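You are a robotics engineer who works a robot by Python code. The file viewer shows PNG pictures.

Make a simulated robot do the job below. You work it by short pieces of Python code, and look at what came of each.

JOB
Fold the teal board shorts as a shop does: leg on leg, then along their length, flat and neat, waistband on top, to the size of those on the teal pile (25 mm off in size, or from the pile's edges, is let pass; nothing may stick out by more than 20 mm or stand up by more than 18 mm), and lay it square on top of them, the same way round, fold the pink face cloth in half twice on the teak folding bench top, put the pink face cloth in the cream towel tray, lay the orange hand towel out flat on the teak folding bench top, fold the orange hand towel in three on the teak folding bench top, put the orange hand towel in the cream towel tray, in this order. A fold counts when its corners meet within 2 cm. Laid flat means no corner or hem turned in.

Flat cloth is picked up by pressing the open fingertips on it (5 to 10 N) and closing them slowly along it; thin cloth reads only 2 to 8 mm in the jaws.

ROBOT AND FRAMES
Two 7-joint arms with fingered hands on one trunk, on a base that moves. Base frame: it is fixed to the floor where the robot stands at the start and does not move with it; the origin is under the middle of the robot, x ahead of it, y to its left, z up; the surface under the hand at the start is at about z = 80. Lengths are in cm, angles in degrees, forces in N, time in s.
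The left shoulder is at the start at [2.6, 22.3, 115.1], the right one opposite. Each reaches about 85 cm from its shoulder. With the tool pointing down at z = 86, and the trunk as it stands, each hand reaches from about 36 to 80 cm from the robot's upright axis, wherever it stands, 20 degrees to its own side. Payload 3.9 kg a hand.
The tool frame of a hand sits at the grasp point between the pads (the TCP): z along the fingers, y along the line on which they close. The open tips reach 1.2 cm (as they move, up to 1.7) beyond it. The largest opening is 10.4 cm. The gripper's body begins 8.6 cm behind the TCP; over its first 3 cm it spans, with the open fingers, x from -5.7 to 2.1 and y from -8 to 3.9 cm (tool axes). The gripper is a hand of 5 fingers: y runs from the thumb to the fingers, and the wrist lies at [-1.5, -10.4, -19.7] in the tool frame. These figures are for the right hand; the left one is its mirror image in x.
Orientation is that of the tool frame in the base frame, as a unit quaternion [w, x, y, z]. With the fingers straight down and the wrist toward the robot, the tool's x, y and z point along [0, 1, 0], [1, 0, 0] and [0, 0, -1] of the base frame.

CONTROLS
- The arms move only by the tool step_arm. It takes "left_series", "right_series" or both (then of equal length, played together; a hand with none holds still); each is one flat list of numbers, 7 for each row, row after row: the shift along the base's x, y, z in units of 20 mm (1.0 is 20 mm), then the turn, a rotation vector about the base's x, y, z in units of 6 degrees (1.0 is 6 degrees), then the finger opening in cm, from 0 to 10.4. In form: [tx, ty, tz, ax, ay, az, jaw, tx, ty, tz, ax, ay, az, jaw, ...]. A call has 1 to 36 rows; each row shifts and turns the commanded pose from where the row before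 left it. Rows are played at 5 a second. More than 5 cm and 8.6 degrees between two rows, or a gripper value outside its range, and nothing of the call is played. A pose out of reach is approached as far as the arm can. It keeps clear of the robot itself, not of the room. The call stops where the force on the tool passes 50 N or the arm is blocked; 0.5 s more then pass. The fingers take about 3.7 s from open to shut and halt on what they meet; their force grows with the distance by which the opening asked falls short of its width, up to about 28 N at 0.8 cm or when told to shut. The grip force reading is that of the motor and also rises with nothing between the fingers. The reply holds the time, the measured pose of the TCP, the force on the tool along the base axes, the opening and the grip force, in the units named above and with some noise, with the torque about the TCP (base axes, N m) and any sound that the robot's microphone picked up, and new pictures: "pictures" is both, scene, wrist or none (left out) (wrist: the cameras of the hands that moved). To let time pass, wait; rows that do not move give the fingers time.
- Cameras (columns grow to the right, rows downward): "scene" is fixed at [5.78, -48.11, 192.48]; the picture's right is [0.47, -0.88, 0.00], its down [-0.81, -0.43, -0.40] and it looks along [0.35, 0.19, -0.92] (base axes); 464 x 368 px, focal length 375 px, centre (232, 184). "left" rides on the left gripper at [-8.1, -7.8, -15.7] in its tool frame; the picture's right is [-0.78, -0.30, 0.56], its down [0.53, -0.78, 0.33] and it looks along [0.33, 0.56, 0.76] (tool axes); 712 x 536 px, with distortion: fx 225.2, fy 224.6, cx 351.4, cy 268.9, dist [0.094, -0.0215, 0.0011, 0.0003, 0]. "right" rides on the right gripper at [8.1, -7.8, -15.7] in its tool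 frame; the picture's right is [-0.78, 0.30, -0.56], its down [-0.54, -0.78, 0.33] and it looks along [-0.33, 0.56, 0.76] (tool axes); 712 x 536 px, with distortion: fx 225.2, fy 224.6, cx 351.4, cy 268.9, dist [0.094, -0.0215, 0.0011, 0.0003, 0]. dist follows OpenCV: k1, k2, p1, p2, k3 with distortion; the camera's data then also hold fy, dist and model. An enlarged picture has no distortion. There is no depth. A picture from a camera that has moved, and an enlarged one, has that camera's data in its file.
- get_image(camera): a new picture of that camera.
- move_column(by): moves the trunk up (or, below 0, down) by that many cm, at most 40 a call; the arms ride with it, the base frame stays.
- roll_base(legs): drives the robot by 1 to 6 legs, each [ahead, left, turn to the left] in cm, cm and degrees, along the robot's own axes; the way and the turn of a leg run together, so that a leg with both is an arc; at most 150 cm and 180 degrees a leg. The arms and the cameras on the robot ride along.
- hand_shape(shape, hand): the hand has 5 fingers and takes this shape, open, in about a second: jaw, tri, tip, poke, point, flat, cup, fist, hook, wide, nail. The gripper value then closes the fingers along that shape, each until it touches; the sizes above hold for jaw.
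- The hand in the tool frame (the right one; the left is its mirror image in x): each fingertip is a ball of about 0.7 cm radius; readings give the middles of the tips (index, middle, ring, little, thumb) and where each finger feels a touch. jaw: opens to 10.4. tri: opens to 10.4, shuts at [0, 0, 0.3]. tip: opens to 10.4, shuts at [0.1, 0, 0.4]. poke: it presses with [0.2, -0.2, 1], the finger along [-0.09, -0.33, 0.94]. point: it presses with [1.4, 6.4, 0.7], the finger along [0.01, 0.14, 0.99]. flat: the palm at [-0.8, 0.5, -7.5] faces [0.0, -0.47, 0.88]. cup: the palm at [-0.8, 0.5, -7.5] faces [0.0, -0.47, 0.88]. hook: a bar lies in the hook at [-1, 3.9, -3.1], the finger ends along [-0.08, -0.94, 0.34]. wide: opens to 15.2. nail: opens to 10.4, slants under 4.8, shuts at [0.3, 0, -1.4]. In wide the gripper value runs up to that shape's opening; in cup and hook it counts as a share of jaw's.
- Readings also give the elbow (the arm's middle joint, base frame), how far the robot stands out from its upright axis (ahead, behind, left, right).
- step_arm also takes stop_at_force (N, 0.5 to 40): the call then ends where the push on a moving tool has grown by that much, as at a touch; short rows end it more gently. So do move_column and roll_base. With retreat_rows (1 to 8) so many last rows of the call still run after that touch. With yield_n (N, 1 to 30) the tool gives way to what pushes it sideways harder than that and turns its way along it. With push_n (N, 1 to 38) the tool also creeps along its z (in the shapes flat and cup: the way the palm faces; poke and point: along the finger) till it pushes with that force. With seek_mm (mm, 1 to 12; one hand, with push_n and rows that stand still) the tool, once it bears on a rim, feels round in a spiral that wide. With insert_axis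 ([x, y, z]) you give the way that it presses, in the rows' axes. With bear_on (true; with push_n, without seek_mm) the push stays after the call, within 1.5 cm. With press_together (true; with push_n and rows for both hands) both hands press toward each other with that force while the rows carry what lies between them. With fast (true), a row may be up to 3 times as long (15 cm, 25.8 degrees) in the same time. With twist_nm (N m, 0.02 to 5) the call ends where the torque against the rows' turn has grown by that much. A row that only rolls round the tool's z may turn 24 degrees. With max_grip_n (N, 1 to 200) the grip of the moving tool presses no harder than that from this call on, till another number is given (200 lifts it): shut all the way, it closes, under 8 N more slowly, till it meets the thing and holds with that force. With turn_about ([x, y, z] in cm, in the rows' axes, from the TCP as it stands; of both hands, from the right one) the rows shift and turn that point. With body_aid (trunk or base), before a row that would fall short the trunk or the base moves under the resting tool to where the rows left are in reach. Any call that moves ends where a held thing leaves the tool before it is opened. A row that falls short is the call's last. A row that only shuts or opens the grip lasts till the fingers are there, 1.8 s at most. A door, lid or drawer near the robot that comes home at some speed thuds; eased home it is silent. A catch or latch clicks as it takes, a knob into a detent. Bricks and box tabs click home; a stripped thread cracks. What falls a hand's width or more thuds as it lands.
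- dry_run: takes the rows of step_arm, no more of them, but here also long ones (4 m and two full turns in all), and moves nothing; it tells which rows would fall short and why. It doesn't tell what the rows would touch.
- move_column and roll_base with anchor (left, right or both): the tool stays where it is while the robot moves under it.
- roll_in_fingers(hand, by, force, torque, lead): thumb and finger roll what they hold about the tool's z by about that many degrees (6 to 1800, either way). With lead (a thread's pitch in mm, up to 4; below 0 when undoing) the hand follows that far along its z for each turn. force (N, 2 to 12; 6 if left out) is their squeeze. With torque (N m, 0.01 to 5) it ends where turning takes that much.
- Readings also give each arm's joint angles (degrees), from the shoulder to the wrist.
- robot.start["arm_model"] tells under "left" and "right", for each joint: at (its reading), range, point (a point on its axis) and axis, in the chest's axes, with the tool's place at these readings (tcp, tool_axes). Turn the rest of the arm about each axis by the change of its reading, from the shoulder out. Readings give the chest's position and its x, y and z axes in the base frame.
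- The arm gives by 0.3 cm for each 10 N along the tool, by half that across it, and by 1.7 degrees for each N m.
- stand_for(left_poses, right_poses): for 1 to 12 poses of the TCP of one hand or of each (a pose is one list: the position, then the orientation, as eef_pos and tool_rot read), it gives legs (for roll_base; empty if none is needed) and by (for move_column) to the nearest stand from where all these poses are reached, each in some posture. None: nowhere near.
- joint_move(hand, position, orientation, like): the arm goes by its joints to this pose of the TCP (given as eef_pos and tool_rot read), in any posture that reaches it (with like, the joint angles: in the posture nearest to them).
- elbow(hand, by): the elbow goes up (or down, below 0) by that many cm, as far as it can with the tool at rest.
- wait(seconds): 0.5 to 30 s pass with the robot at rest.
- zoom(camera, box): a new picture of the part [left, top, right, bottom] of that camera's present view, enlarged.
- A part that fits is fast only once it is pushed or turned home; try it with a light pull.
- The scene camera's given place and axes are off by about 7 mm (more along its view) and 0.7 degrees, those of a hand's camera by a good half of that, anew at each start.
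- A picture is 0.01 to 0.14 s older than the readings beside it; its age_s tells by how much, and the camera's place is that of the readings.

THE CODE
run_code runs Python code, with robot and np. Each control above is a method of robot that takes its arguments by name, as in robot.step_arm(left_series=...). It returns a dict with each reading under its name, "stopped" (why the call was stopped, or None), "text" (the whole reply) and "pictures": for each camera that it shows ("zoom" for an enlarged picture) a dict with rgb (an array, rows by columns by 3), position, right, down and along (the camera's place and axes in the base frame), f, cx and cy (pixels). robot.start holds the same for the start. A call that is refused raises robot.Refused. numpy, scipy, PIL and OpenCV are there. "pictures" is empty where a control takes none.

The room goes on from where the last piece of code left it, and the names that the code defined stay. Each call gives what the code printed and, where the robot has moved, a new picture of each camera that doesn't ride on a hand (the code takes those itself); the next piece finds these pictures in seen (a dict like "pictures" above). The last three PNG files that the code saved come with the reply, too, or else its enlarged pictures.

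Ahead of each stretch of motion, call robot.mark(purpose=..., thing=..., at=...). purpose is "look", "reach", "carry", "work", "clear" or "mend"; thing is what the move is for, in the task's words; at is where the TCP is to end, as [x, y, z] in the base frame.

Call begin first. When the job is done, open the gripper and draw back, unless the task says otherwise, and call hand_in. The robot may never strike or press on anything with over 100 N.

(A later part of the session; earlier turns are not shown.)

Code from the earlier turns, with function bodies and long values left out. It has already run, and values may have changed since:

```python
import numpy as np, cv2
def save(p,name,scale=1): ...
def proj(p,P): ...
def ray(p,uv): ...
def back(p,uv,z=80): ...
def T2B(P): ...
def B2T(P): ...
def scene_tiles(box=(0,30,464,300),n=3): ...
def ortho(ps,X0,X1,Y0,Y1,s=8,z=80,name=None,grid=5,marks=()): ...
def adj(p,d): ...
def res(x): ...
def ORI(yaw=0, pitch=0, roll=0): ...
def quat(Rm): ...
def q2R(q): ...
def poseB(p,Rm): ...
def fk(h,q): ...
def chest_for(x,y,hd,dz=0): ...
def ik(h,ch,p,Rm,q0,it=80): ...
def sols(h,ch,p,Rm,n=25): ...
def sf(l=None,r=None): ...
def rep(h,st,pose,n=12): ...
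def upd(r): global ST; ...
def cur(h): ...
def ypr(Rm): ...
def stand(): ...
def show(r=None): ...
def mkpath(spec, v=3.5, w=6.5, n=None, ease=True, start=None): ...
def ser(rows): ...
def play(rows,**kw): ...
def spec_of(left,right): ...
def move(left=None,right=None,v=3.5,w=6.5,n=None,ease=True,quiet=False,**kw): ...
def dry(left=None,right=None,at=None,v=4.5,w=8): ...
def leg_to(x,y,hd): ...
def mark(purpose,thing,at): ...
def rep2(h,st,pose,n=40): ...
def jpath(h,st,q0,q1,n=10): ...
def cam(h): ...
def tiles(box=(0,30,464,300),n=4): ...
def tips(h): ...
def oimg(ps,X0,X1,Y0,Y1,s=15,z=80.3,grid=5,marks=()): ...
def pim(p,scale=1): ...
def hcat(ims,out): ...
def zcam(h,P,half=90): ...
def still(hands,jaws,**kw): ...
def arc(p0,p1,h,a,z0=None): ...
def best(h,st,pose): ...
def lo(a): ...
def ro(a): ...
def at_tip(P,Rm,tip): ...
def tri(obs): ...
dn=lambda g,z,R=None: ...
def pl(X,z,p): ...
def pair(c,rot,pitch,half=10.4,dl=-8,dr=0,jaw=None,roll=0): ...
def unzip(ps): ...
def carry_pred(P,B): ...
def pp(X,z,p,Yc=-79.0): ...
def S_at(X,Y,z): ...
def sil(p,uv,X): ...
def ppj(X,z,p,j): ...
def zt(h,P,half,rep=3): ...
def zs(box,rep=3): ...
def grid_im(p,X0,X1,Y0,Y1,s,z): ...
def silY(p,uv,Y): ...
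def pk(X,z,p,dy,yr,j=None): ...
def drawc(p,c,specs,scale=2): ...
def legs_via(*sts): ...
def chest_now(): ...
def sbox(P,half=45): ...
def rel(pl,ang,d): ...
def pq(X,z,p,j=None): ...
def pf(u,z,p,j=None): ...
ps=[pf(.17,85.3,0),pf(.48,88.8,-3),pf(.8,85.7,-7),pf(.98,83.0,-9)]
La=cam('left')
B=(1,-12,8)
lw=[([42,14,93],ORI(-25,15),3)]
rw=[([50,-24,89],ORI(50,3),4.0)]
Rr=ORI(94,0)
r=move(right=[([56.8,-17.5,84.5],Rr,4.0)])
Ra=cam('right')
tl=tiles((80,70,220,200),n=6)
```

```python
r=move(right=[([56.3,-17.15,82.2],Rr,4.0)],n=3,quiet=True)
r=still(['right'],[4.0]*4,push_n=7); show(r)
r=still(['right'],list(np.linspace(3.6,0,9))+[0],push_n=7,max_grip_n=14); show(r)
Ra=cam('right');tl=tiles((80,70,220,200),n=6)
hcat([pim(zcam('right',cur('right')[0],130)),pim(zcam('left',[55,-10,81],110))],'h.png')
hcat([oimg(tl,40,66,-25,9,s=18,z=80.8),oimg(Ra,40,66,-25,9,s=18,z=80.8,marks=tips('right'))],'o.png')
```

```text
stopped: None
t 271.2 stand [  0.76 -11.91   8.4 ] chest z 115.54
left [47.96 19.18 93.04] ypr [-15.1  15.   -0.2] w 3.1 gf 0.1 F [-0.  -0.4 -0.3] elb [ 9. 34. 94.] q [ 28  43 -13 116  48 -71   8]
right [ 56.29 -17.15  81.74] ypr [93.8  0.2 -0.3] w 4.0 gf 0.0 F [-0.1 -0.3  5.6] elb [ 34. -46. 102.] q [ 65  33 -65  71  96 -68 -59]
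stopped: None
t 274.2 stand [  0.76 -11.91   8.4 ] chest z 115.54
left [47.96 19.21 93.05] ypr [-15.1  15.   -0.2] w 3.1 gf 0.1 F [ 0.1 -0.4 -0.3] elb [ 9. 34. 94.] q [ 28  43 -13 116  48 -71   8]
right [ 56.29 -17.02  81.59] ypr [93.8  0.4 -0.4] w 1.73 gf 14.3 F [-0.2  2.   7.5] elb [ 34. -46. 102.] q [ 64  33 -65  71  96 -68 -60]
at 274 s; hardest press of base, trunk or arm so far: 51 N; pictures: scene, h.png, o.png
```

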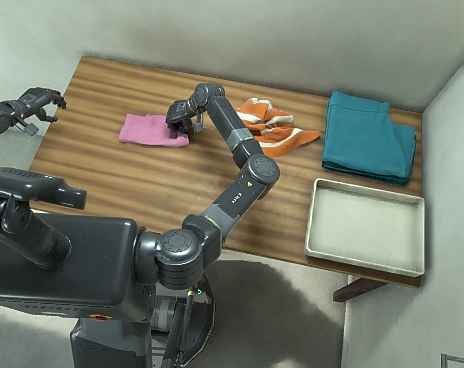

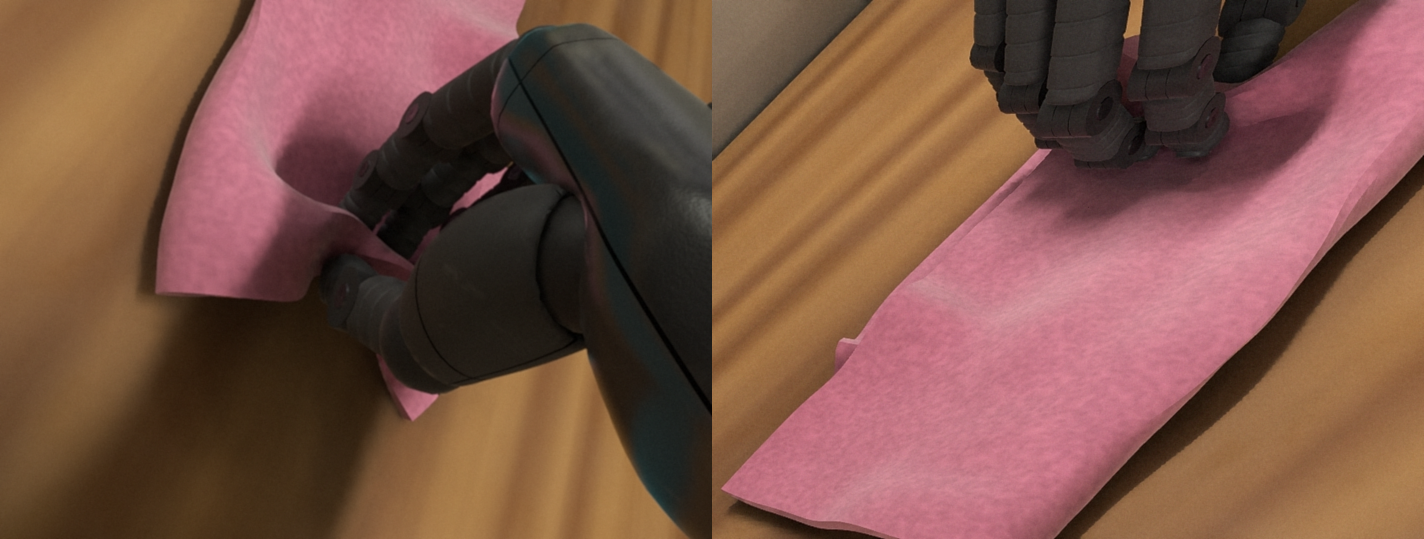

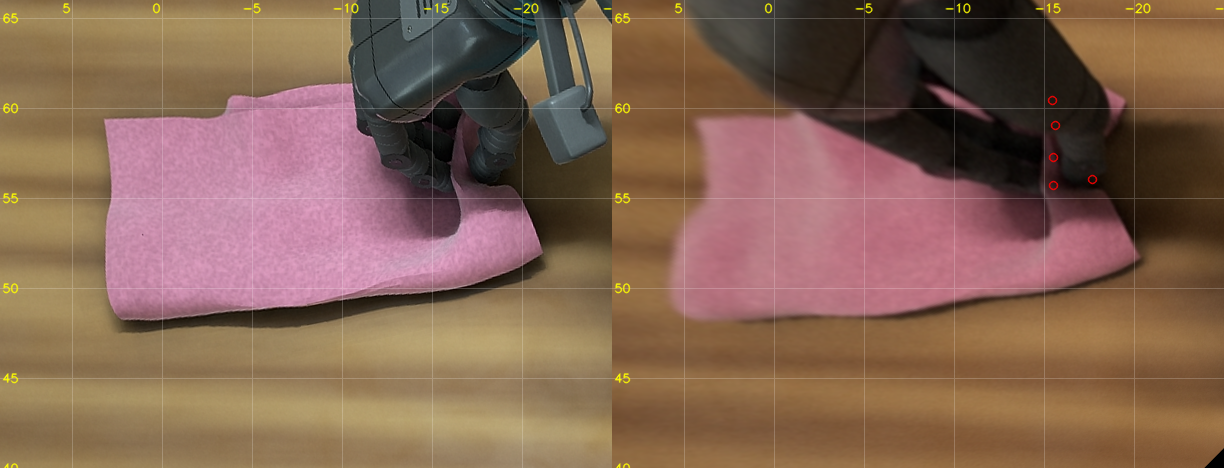

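```python
def pg(u,z,p,j=None):
    P=np.array([56.29,-17.02])*(1-u)+u*np.array([54.3,-0.2]); return ([*P,z],ORI(94-7*u,p),j)
mark('work','pink face cloth',[54.3,-0.2,83.6])
r=move(right=[pg(.17,85.7,0),pg(.48,89.1,-3),pg(.8,86.3,-7),pg(.97,83.9,-9)],v=1.9)
Ra=cam('right');tl=tiles((80,70,220,200),n=6)
hcat([pim(zcam('right',cur('right')[0],150)),pim(zcam('left',[54,-2,82],110))],'h.png')
hcat([oimg(tl,42,66,-16,10,s=24,z=81.3),oimg(Ra,42,66,-16,10,s=24,z=81.3,marks=tips('right'))],'o.png')
```

```text
stopped: None
t 277.3 stand [  0.76 -11.91   8.4 ] chest z 115.52
left [47.98 19.21 93.04] ypr [-15.1  15.   -0.2] w 3.1 gf 0.0 F [ 0.   0.  -0.2] elb [ 9. 34. 94.] q [ 28  43 -13 117  48 -71   8]
right [54.4  -0.82 83.49] ypr [87.6 -9.3  0.2] w 1.18 gf 14.5 F [ 0.5 -0.4  1.5] elb [ 38. -33. 105.] q [ 73  10 -74  62  82 -68 -32]
at 277 s; hardest press of base, trunk or arm so far: 51 N; pictures: scene, h.png, o.png
```

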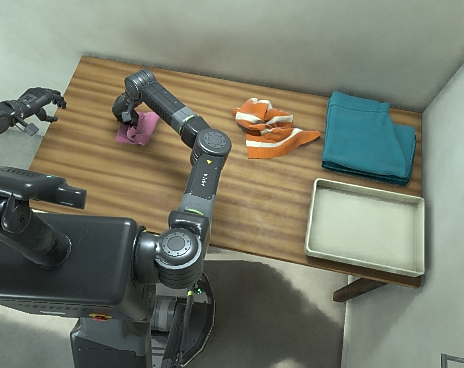

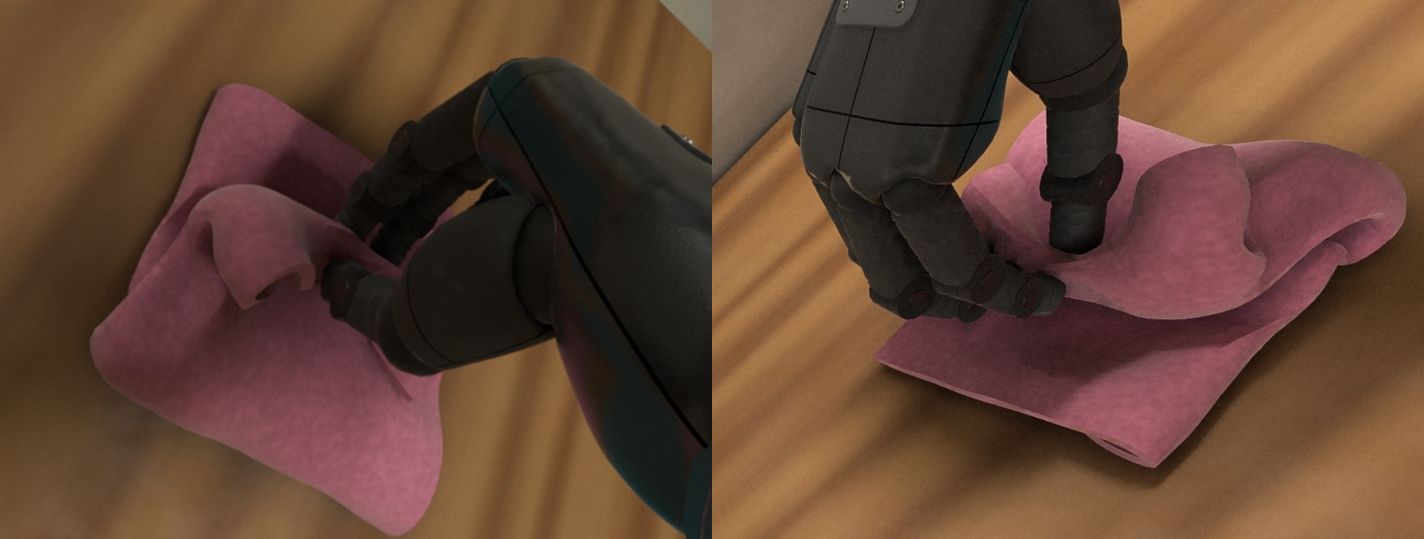

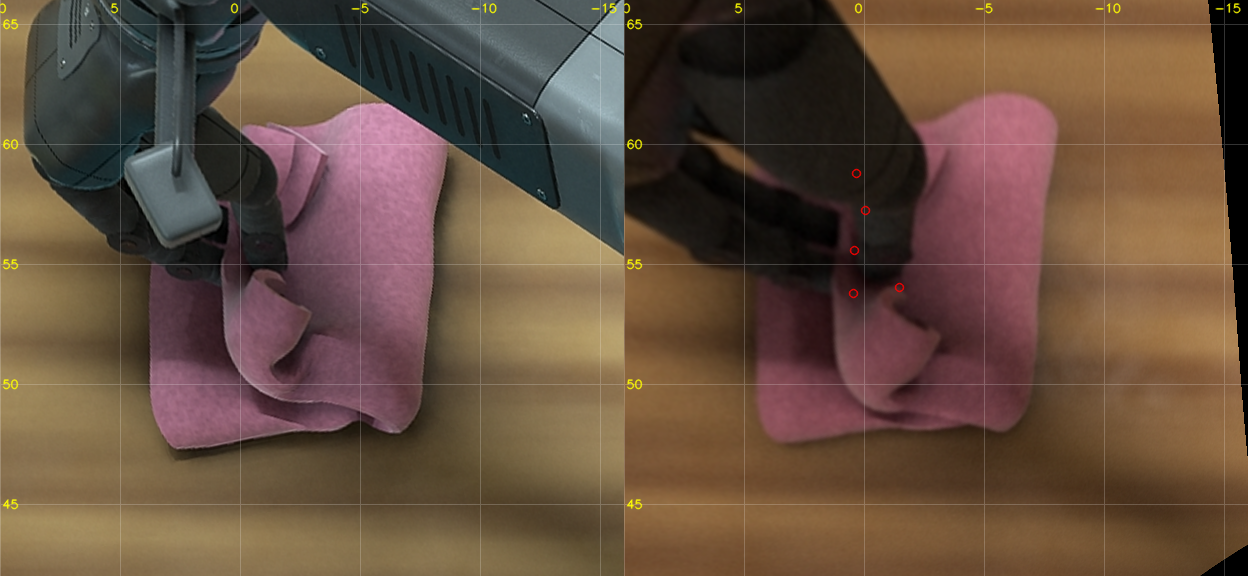

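```python
mark('clear','pink face cloth',[54,5,88])
r=move(right=[pg(1.0,83.6,-9,3.4)],n=4)
Ra=cam('right');tl=tiles((80,70,220,200),n=6)
hcat([pim(zcam('right',cur('right')[0],150)),pim(zcam('left',[54,-2,82],110))],'h.png')
hcat([oimg(tl,42,66,-16,10,s=24,z=81.3),oimg(Ra,42,66,-16,10,s=24,z=81.3,marks=tips('right'))],'o.png')
```

```text
stopped: None
t 278.7 stand [  0.76 -11.91   8.4 ] chest z 115.52
left [47.98 19.23 93.04] ypr [-15.1  15.   -0.2] w 3.1 gf 0.0 F [-0.1  0.  -0.2] elb [ 9. 34. 94.] q [ 28  43 -13 117  48 -71   8]
right [54.27 -0.2  83.65] ypr [87.2 -9.4  0.2] w 3.42 gf 0.0 F [ 0.5 -0.2  0.7] elb [ 38. -32. 105.] q [ 73   9 -74  62  81 -68 -31]
at 279 s; hardest press of base, trunk or arm so far: 51 N; pictures: scene, h.png, o.png
```

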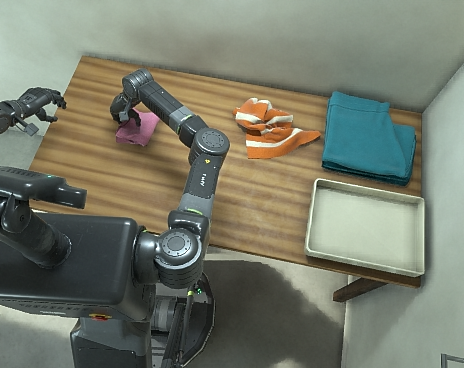

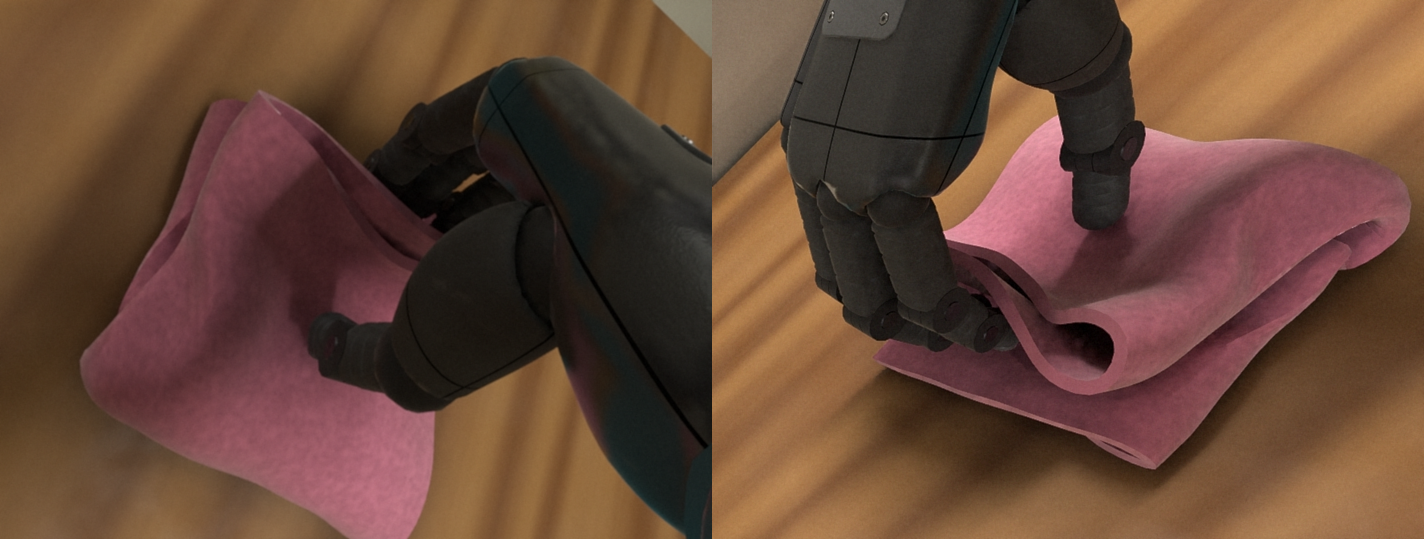

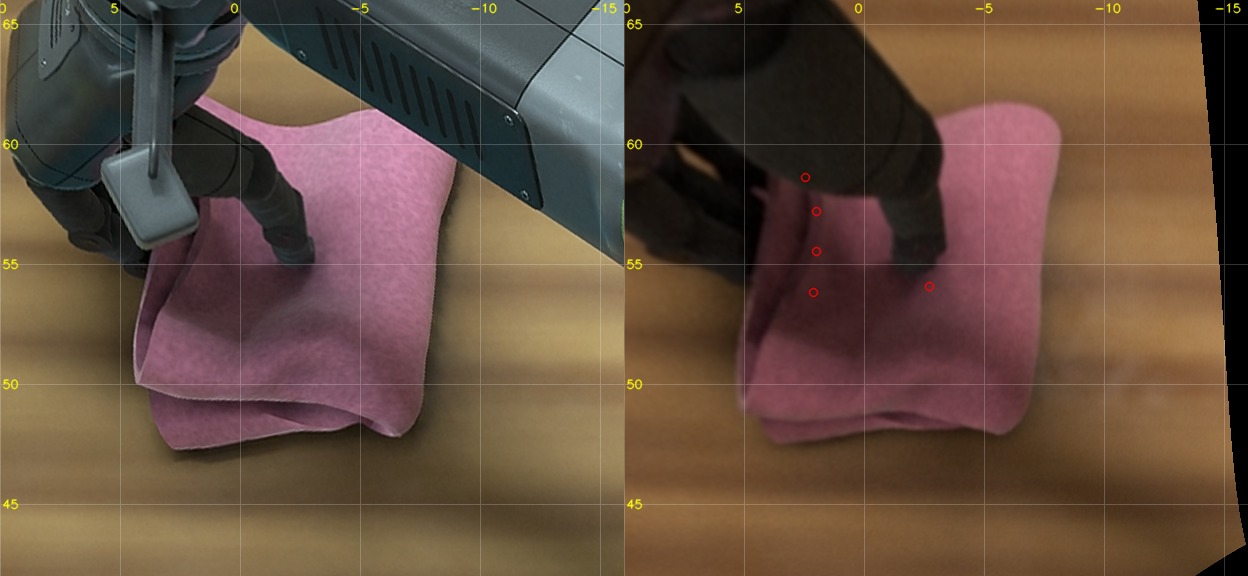

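```python
r=move(right=[([54.3,2.6,84.3],ORI(87,-14),4),([54.3,3.5,86.5],ORI(87,-10),4),([52,-3,91],ORI(70,5),4)],v=1.4)
Ra=cam('right');tl=tiles((80,70,220,200),n=6)
a=zt('right',[54,-2,82],110,2);b=zt('left',[54,-2,82],90,2)
hcat([pim(a),pim(b)],'h.png')
hcat([oimg(tl,42,66,-16,10,s=24,z=81.5),oimg(Ra,42,66,-16,10,s=24,z=81.5)],'o.png')
```

```text
stopped: None
t 281.5 stand [  0.76 -11.91   8.4 ] chest z 115.55
left [47.98 19.2  93.04] ypr [-15.1  15.   -0.2] w 3.1 gf 0.0 F [ 0.3  0.  -0.2] elb [ 9. 34. 94.] q [ 28  43 -13 116  48 -71   8]
right [51.95 -3.01 90.98] ypr [70.   5.7 -0.1] w 3.97 gf 0.2 F [ 0.4 -0.1  0.3] elb [ 37. -42. 105.] q [ 71  27 -70  93  71 -58  -1]
at 282 s; hardest press of base, trunk or arm so far: 51 N; pictures: scene, h.png, o.png
```

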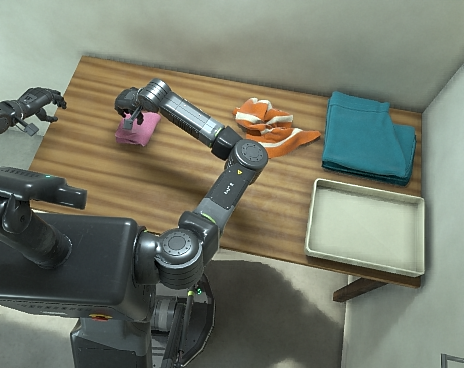

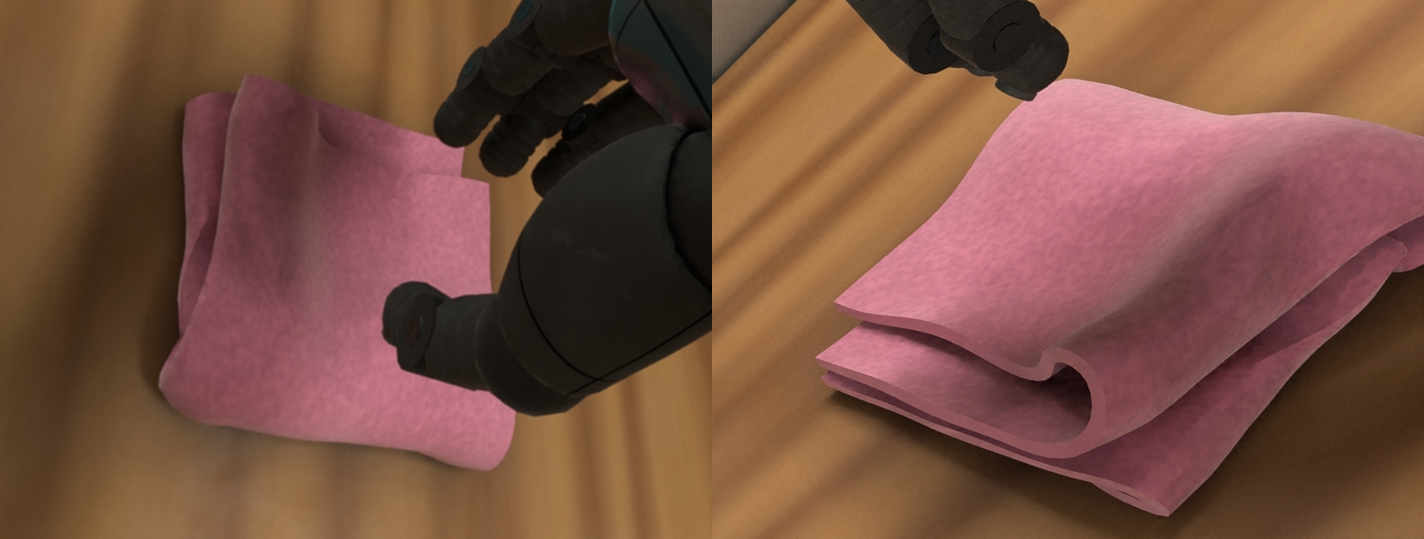

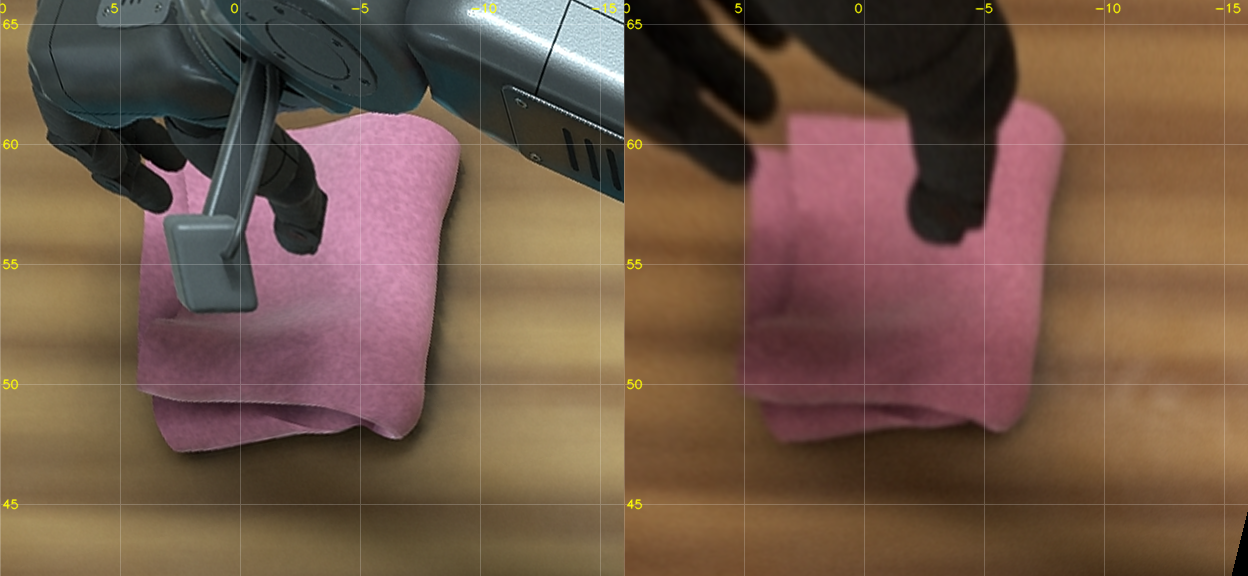

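```python
a2=zt('right',[60,3.5,81.5],35,2);b2=zt('left',[60,3.5,81.5],28,2)
hcat([pim(a2),pim(b2)],'h.png')
print('top',tri([(a,(489,183)),(b,(123,302))]))
print('2nd',tri([(a,(464,146)),(b,(103,358))]))
print('near top',tri([(a,(248,73)),(b,(392,400))]))
print('near low',tri([(a,(188,100)),(b,(456,516))]))
print('bulge',tri([(a,(320,125)),(b,(340,347))]))
```

```text
top (array([59.74,  2.31, 82.95]), [4.9, 6.1])
2nd (array([59.04,  4.1 , 82.3 ]), [4.2, 5.4])
near top (array([48.44,  3.2 , 85.07]), [0.1, 0.2])
near low (array([47.4 ,  3.5 , 81.51]), [6.7, 10.9])
bulge (array([51.1 ,  2.14, 84.63]), [5.7, 8.1])
at 282 s; hardest press of base, trunk or arm so far: 51 N; pictures: h.png
```

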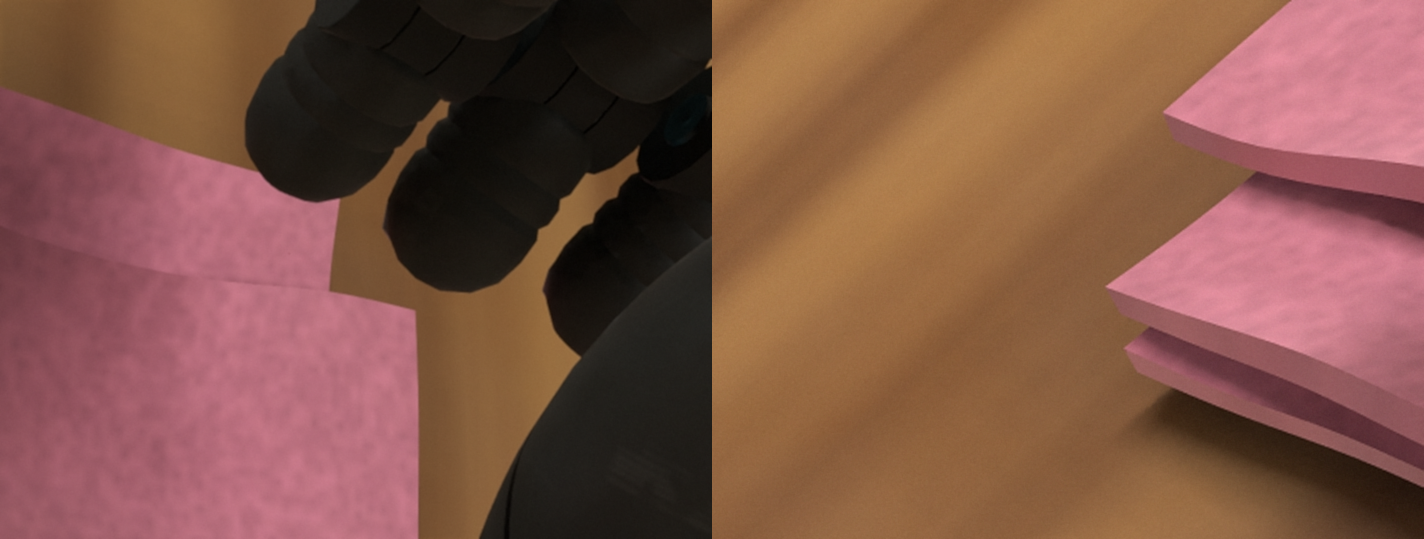

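```python
mark('work','pink face cloth',[54.3,-2.5,82.5])
Rl=ORI(-45,0)
lw=[([51,8,91],ORI(-30,6),7),([54.2,-2.3,87],Rl,9.3)]; rw=[([51,-14,92],ORI(45,5),6),([50,-25,92],ORI(20,5),6.5)]
dry(left=lw,right=rw)
r=move(left=lw,right=rw,v=3,quiet=True)
r=move(left=[([54.0,-2.3,83.2],Rl,9.3)],n=5,quiet=True)
r=still(['left'],[9.3]*8,push_n=12); show(r)
hcat([pim(zcam('left',[54,-2,82],170)),pim(zcam('right',[54,-2,82],110))],'h.png')
r=move(left=[([53.8,-2,86],Rl),([50,12,93],ORI(-25,10),6)],v=2.2)
a=zt('right',[55,-1,82],80,2);b=zt('left',[55,-1,82],110,2)
hcat([pim(a),pim(b)],'h2.png')
sp_=zs([108,103,168,151],2)
hcat([oimg(sp_,42,66,-16,10,s=30,z=81.8)],'o.png')
```

```text
rows 7 every row is in reach
stopped: None
t 287.8 stand [  0.75 -11.9    8.4 ] chest z 115.54
left [54.04 -2.36 82.02] ypr [-45.4   0.3   0.2] w 9.28 gf 0.0 F [-0.6  0.8 11.3] elb [22. 21. 94.] q [ 48  15 -43  84  48 -72 -12]
right [ 49.94 -25.08  91.96] ypr [19.7  4.5  0.3] w 6.34 gf 0.1 F [ 0.3 -0.1  0.3] elb [ 27. -58. 107.] q [ 63  59 -64 125  45 -72  53]
stopped: None
t 290.5 stand [  0.76 -11.91   8.4 ] chest z 115.53
left [49.93 12.06 92.3 ] ypr [-25.1  10.   -0.3] w 5.7 gf 0.0 F [ 0.2 -0.1 -0.2] elb [15. 31. 94.] q [ 39  35 -24 111  50 -77   5]
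right [ 50.05 -25.04  91.99] ypr [19.7  4.5  0.3] w 6.34 gf 0.1 F [0.6 0.3 0.6] elb [ 27. -58. 107.] q [ 63  59 -64 125  45 -72  53]
at 291 s; hardest press of base, trunk or arm so far: 51 N; pictures: scene, h.png, h2.png, o.png
```

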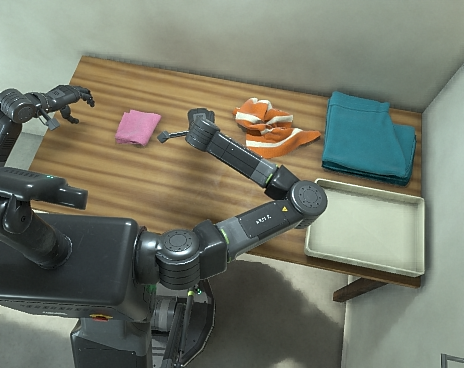

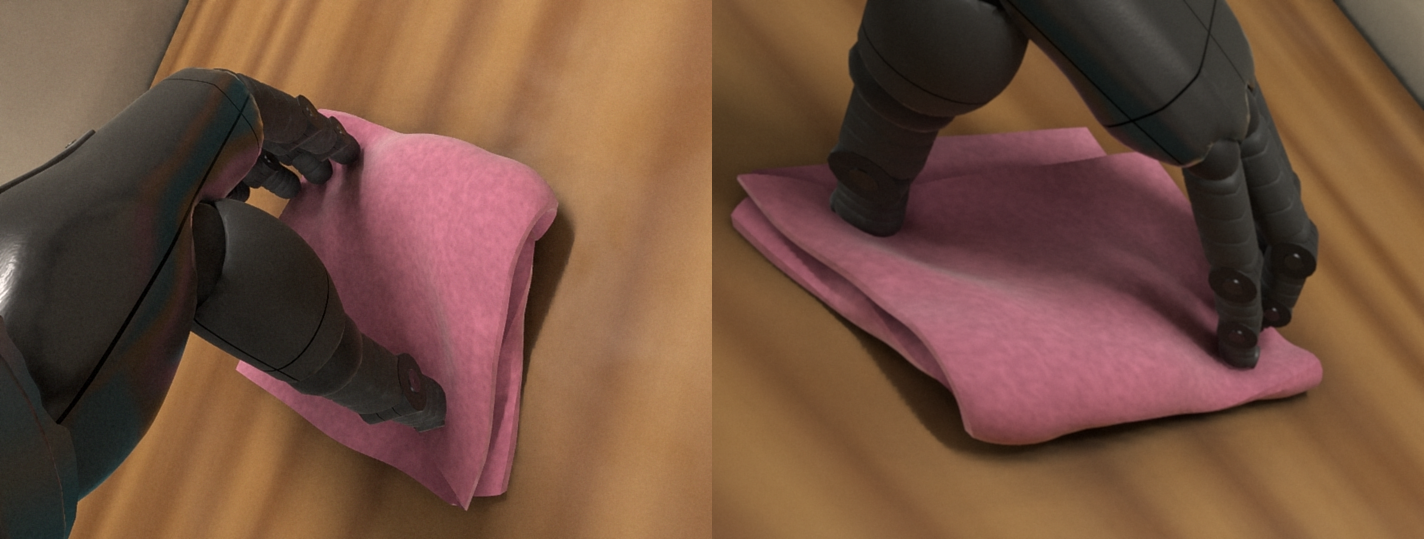

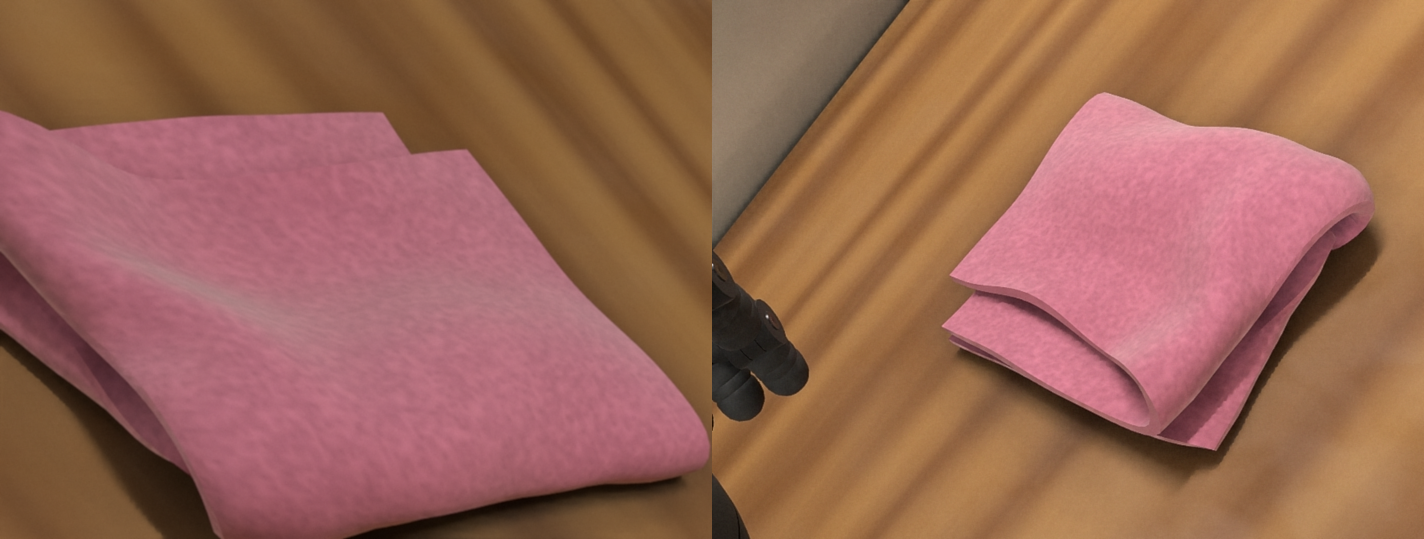

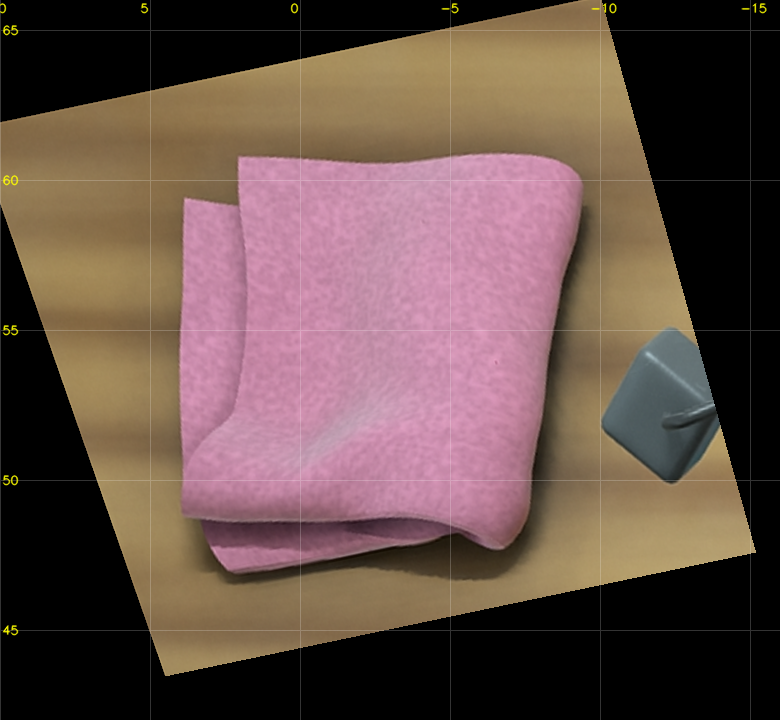

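```python
print(stand(), cur('left'), cur('right'))
```

```text
[  0.76 -11.91   8.4 ] (array([49.93, 12.06, 92.3 ]), array([[ 0.42,  0.89,  0.15],
       [ 0.91, -0.42, -0.08],
       [-0.01,  0.17, -0.98]])) (array([ 50.05, -25.04,  91.99]), array([[-0.34,  0.94,  0.07],
       [ 0.94,  0.34,  0.03],
       [ 0.  ,  0.08, -1.  ]]))
at 291 s; hardest press of base, trunk or arm so far: 51 N; pictures: none, as the robot has not moved
```

```python
import inspect
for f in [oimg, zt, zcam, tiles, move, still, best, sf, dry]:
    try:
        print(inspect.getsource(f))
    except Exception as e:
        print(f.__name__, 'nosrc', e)
ps=tiles()
im=oimg(ps,15,85,-100,30,s=9,z=80.3)
print(type(im))
```

```text
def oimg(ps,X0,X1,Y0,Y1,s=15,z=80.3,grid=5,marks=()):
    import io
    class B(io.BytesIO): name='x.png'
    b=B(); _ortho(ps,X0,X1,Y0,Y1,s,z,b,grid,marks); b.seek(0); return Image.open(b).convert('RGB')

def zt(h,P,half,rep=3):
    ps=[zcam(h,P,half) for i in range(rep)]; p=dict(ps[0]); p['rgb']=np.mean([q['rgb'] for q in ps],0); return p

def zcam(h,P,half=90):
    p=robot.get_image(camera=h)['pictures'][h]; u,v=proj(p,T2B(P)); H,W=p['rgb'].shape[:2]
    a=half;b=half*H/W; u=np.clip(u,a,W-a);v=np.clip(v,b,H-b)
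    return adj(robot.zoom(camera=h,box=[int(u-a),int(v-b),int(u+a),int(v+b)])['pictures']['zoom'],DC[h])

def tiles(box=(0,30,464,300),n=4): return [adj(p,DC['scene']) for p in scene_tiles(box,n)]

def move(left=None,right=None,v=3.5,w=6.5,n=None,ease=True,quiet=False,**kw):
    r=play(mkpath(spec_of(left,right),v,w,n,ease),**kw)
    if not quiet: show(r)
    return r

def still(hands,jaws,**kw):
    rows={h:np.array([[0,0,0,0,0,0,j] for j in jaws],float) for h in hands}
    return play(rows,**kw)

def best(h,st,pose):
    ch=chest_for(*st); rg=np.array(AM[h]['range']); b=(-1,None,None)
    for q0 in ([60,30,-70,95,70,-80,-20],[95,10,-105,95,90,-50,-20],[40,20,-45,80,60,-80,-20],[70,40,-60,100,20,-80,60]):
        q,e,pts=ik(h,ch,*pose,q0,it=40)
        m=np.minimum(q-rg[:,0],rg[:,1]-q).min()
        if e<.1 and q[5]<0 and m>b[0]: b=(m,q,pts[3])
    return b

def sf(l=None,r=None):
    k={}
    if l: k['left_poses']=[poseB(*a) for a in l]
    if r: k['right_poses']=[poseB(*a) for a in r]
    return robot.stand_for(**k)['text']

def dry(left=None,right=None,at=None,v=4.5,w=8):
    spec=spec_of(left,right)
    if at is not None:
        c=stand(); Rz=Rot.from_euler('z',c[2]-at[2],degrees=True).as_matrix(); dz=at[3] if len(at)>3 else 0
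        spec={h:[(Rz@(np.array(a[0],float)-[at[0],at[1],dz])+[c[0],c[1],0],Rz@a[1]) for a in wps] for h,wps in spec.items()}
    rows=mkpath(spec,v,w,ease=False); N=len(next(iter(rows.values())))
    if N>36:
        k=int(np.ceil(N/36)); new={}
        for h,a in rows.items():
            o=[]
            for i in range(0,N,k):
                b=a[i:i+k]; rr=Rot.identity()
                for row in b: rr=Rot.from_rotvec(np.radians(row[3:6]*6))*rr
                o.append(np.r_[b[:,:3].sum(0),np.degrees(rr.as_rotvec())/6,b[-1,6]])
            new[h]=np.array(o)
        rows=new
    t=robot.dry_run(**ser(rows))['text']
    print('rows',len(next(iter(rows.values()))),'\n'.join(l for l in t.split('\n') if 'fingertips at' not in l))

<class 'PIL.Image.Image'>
at 291 s; hardest press of base, trunk or arm so far: 51 N; pictures: 906_zoom.png, 907_zoom.png, 908_zoom.png
```

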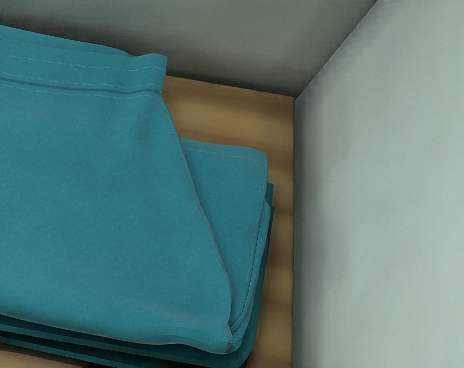

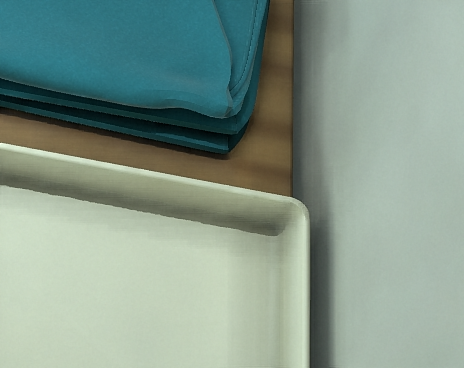

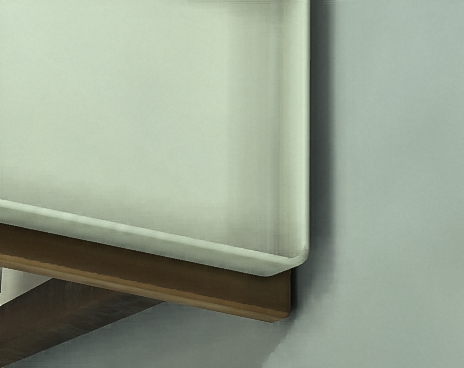

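```python
im.save('map.png')
pl=zt('left',[54,-2.5,82],70); pr=zt('right',[54,-2.5,82],70)
hcat([pim(pl),pim(pr)],'h.png')
p=zs(sbox([54,-2.5,82],30))
hcat([pim(p,2),oimg([p],42,66,-14,10,s=30,z=81.8,grid=2)],'s.png')
```

```text
Traceback (most recent call last):
  File "code103", line 5, in <module>
    p=zs(sbox([54,-2.5,82],30))
  File "code50", line 5, in zs
    ps=[robot.zoom(camera='scene',box=box)['pictures']['zoom'] for i in range(rep)]; p=adj(ps[0],DC['scene']); p['rgb']=np.mean([q['rgb'] for q in ps],0); return p
        ~~~~~~~~~~^^^^^^^^^^^^^^^^^^^^^^^^
Refused: Expecting value: line 1 column 200001 (char 200000)
at 291 s; hardest press of base, trunk or arm so far: 51 N; pictures: map.png, h.png
```

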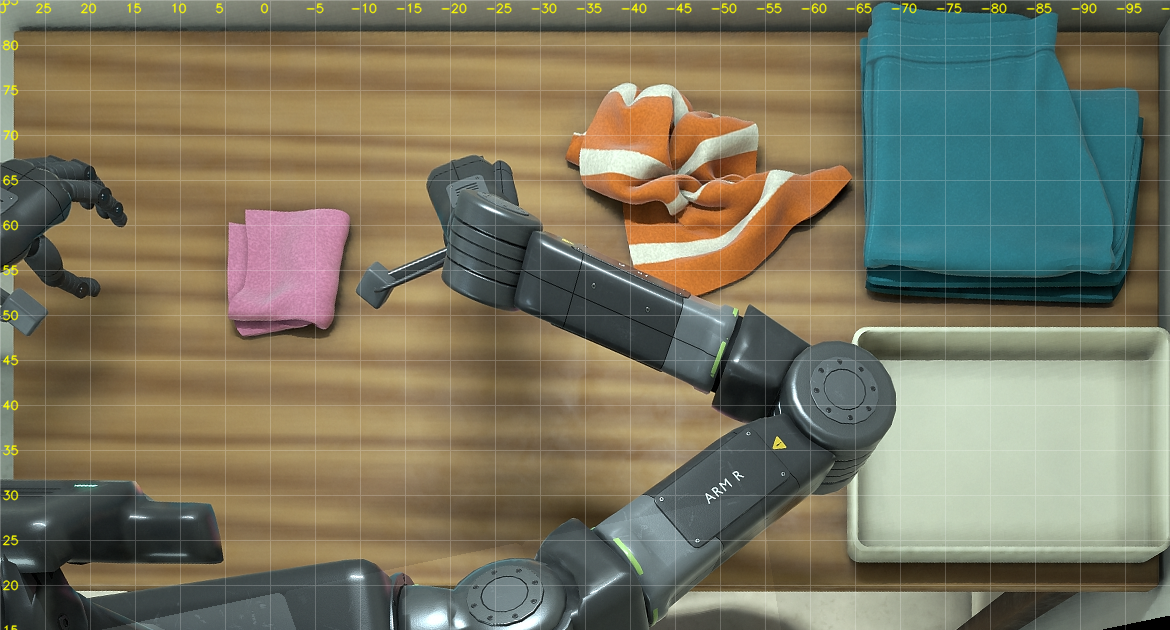

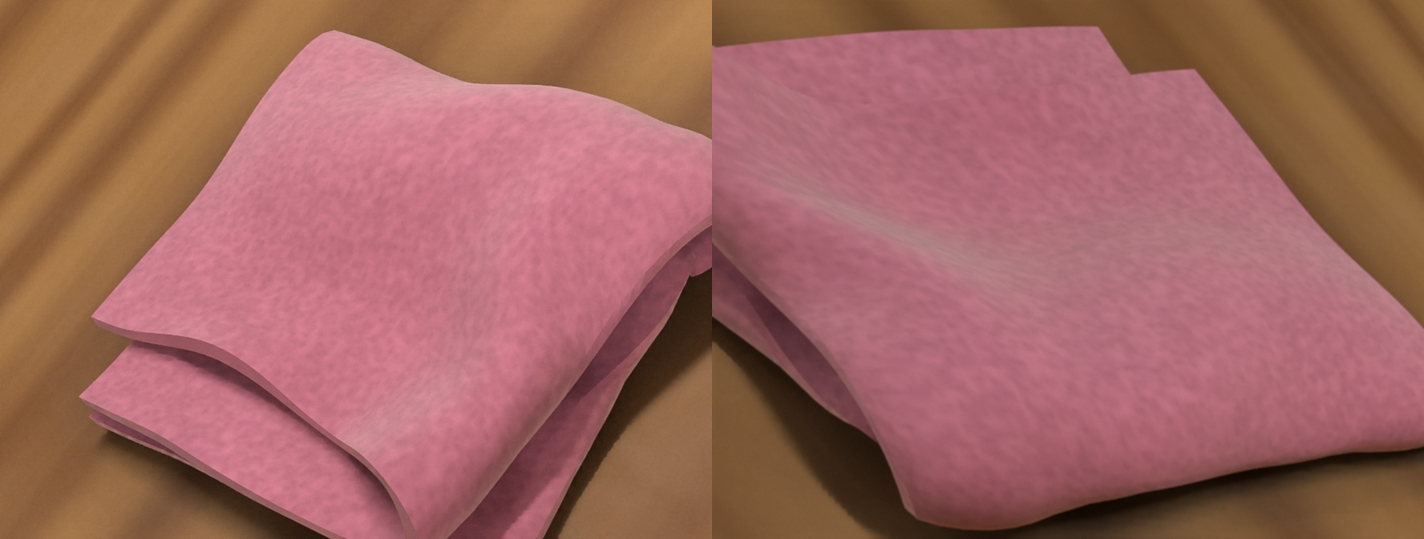

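```python
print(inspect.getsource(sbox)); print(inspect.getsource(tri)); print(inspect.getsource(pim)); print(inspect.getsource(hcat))
pl=zt('left',[59.5,3,82],28); pr=zt('right',[59.5,3,82],28)
p=sbox([59.5,3,82],20)
print(type(p))
hcat([pim(pl),pim(pr)],'h.png')
```

```text
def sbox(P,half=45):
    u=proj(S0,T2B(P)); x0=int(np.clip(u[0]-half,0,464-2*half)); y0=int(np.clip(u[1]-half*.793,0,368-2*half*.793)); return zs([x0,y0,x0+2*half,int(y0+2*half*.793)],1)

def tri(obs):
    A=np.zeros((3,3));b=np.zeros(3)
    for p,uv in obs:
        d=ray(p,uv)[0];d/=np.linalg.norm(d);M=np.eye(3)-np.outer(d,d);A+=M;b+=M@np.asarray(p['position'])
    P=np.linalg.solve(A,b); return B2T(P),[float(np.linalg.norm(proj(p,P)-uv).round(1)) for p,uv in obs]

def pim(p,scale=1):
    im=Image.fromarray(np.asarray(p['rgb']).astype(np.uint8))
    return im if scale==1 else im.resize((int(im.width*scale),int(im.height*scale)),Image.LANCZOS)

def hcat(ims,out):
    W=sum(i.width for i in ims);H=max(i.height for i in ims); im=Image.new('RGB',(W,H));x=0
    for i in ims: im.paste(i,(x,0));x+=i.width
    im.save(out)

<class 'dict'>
at 291 s; hardest press of base, trunk or arm so far: 51 N; pictures: h.png
```

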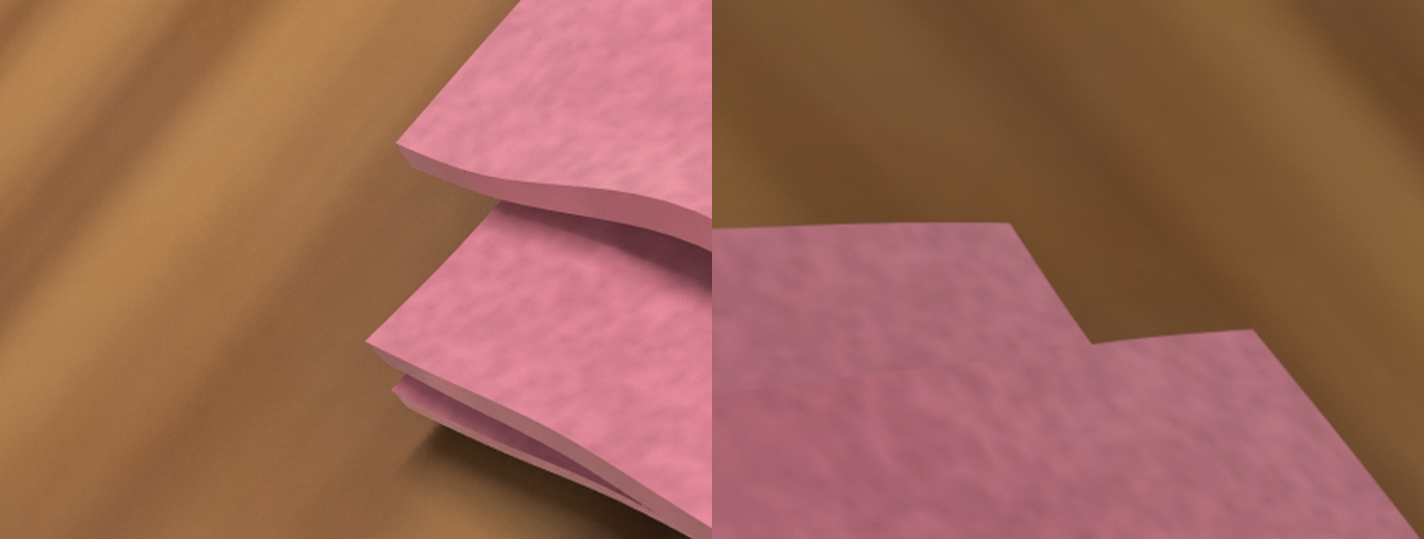

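```python
A1=tri([(pl,np.array([397,144])),(pr,np.array([541,330]))]); A2=tri([(pl,np.array([366,343])),(pr,np.array([298,223]))])
print(A1,A2,np.linalg.norm(A1[0]-A2[0]),np.linalg.norm((A1[0]-A2[0])[:2]))
for z in (80.4,80.8,81.2):
    print(z,B2T(back(pl,np.array([392,390]),z)) )
p=sbox([54,-2.5,82],24)
hcat([pim(p,2),oimg([p],44,64,-12,8,s=36,z=81.8,grid=2)],'s.png')
```

```text
(array([60.37,  1.77, 82.28]), [11.7, 13.2]) (array([59.42,  3.83, 81.65]), [12.3, 13.9]) 2.363370916276337 2.2774143451926765
80.4 [[59.57  3.91 80.4 ]]
80.8 [[59.23  4.   80.8 ]]
81.2 [[58.88  4.08 81.2 ]]
at 291 s; hardest press of base, trunk or arm so far: 51 N; pictures: s.png
```

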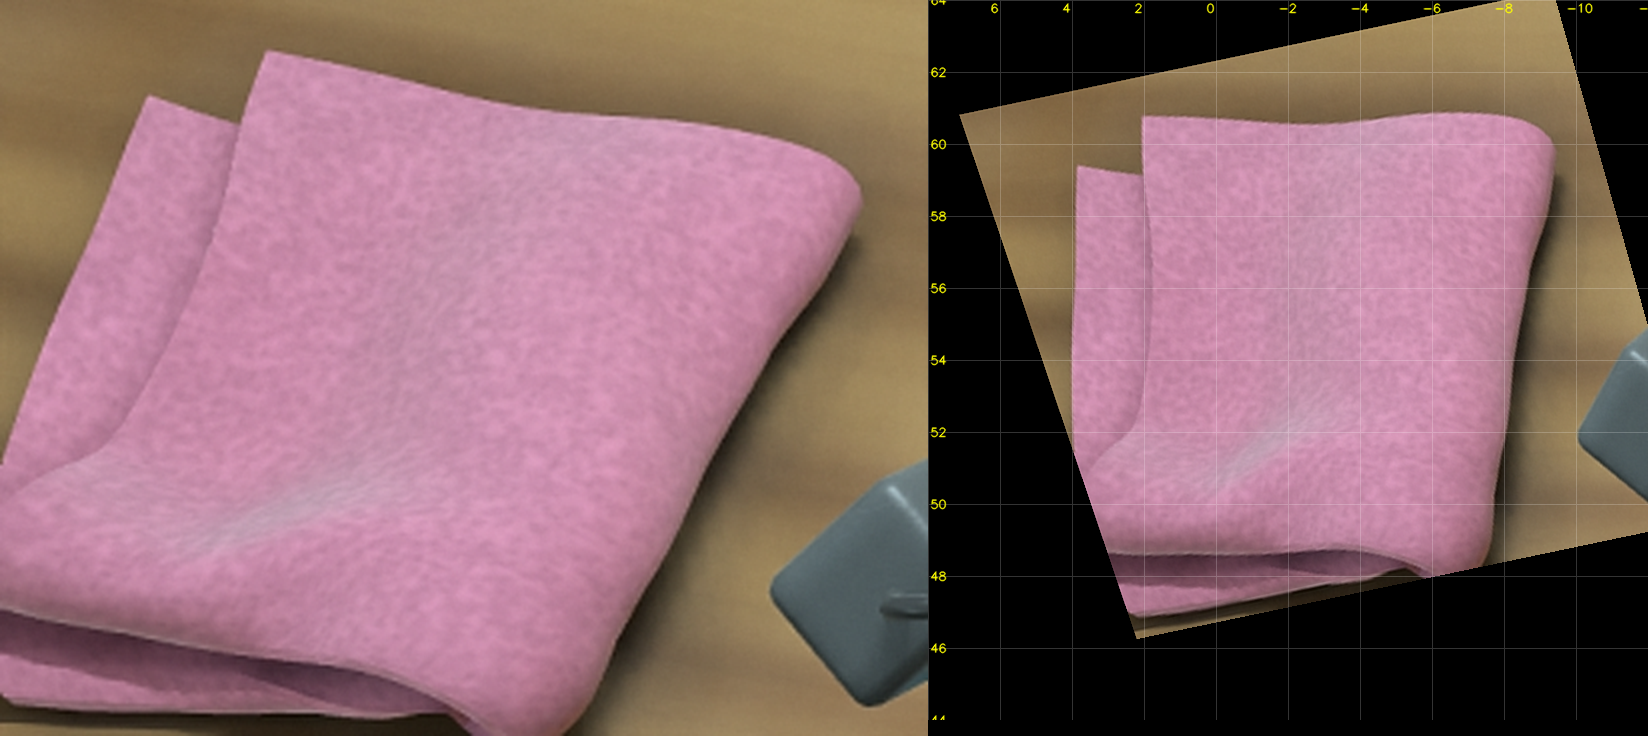

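```python
st=(*stand(),0)
for h,yaw in (('left',25),('left',15),('right',25)):
    print(h,yaw,best(h,st,(np.array([55.5,1.8,82.3]),ORI(yaw,-4,0))))
print(tips('left'),tips('right'))
```

```text
left 25 (np.float64(40.5781614998058), array([  86.64,   18.07, -103.02,   85.02,   50.52,  -74.42,   94.4 ]), array([ 30.38,  23.54, 110.91]))
left 15 (np.float64(42.57610736720767), array([  87.64,   20.42, -104.42,   86.81,   50.89,  -67.71,   86.14]), array([ 29.88,  24.79, 111.45]))
right 25 (np.float64(30.449313717166163), array([  88.91,    7.45, -106.9 ,   75.51,   58.41,  -54.65,   66.81]), array([ 39.55, -30.96, 112.08]))
[[53.   10.05 92.53]
 [53.81 11.4  92.53]
 [54.45 12.91 92.92]
 [55.09 14.38 94.25]
 [46.95 13.45 91.47]] [[ 53.53 -23.1   91.97]
 [ 54.08 -24.71  91.92]
 [ 54.76 -26.28  92.26]
 [ 55.38 -27.64  93.5 ]
 [ 46.31 -26.39  91.35]]
at 291 s; hardest press of base, trunk or arm so far: 51 N; pictures: none, as the robot has not moved
```

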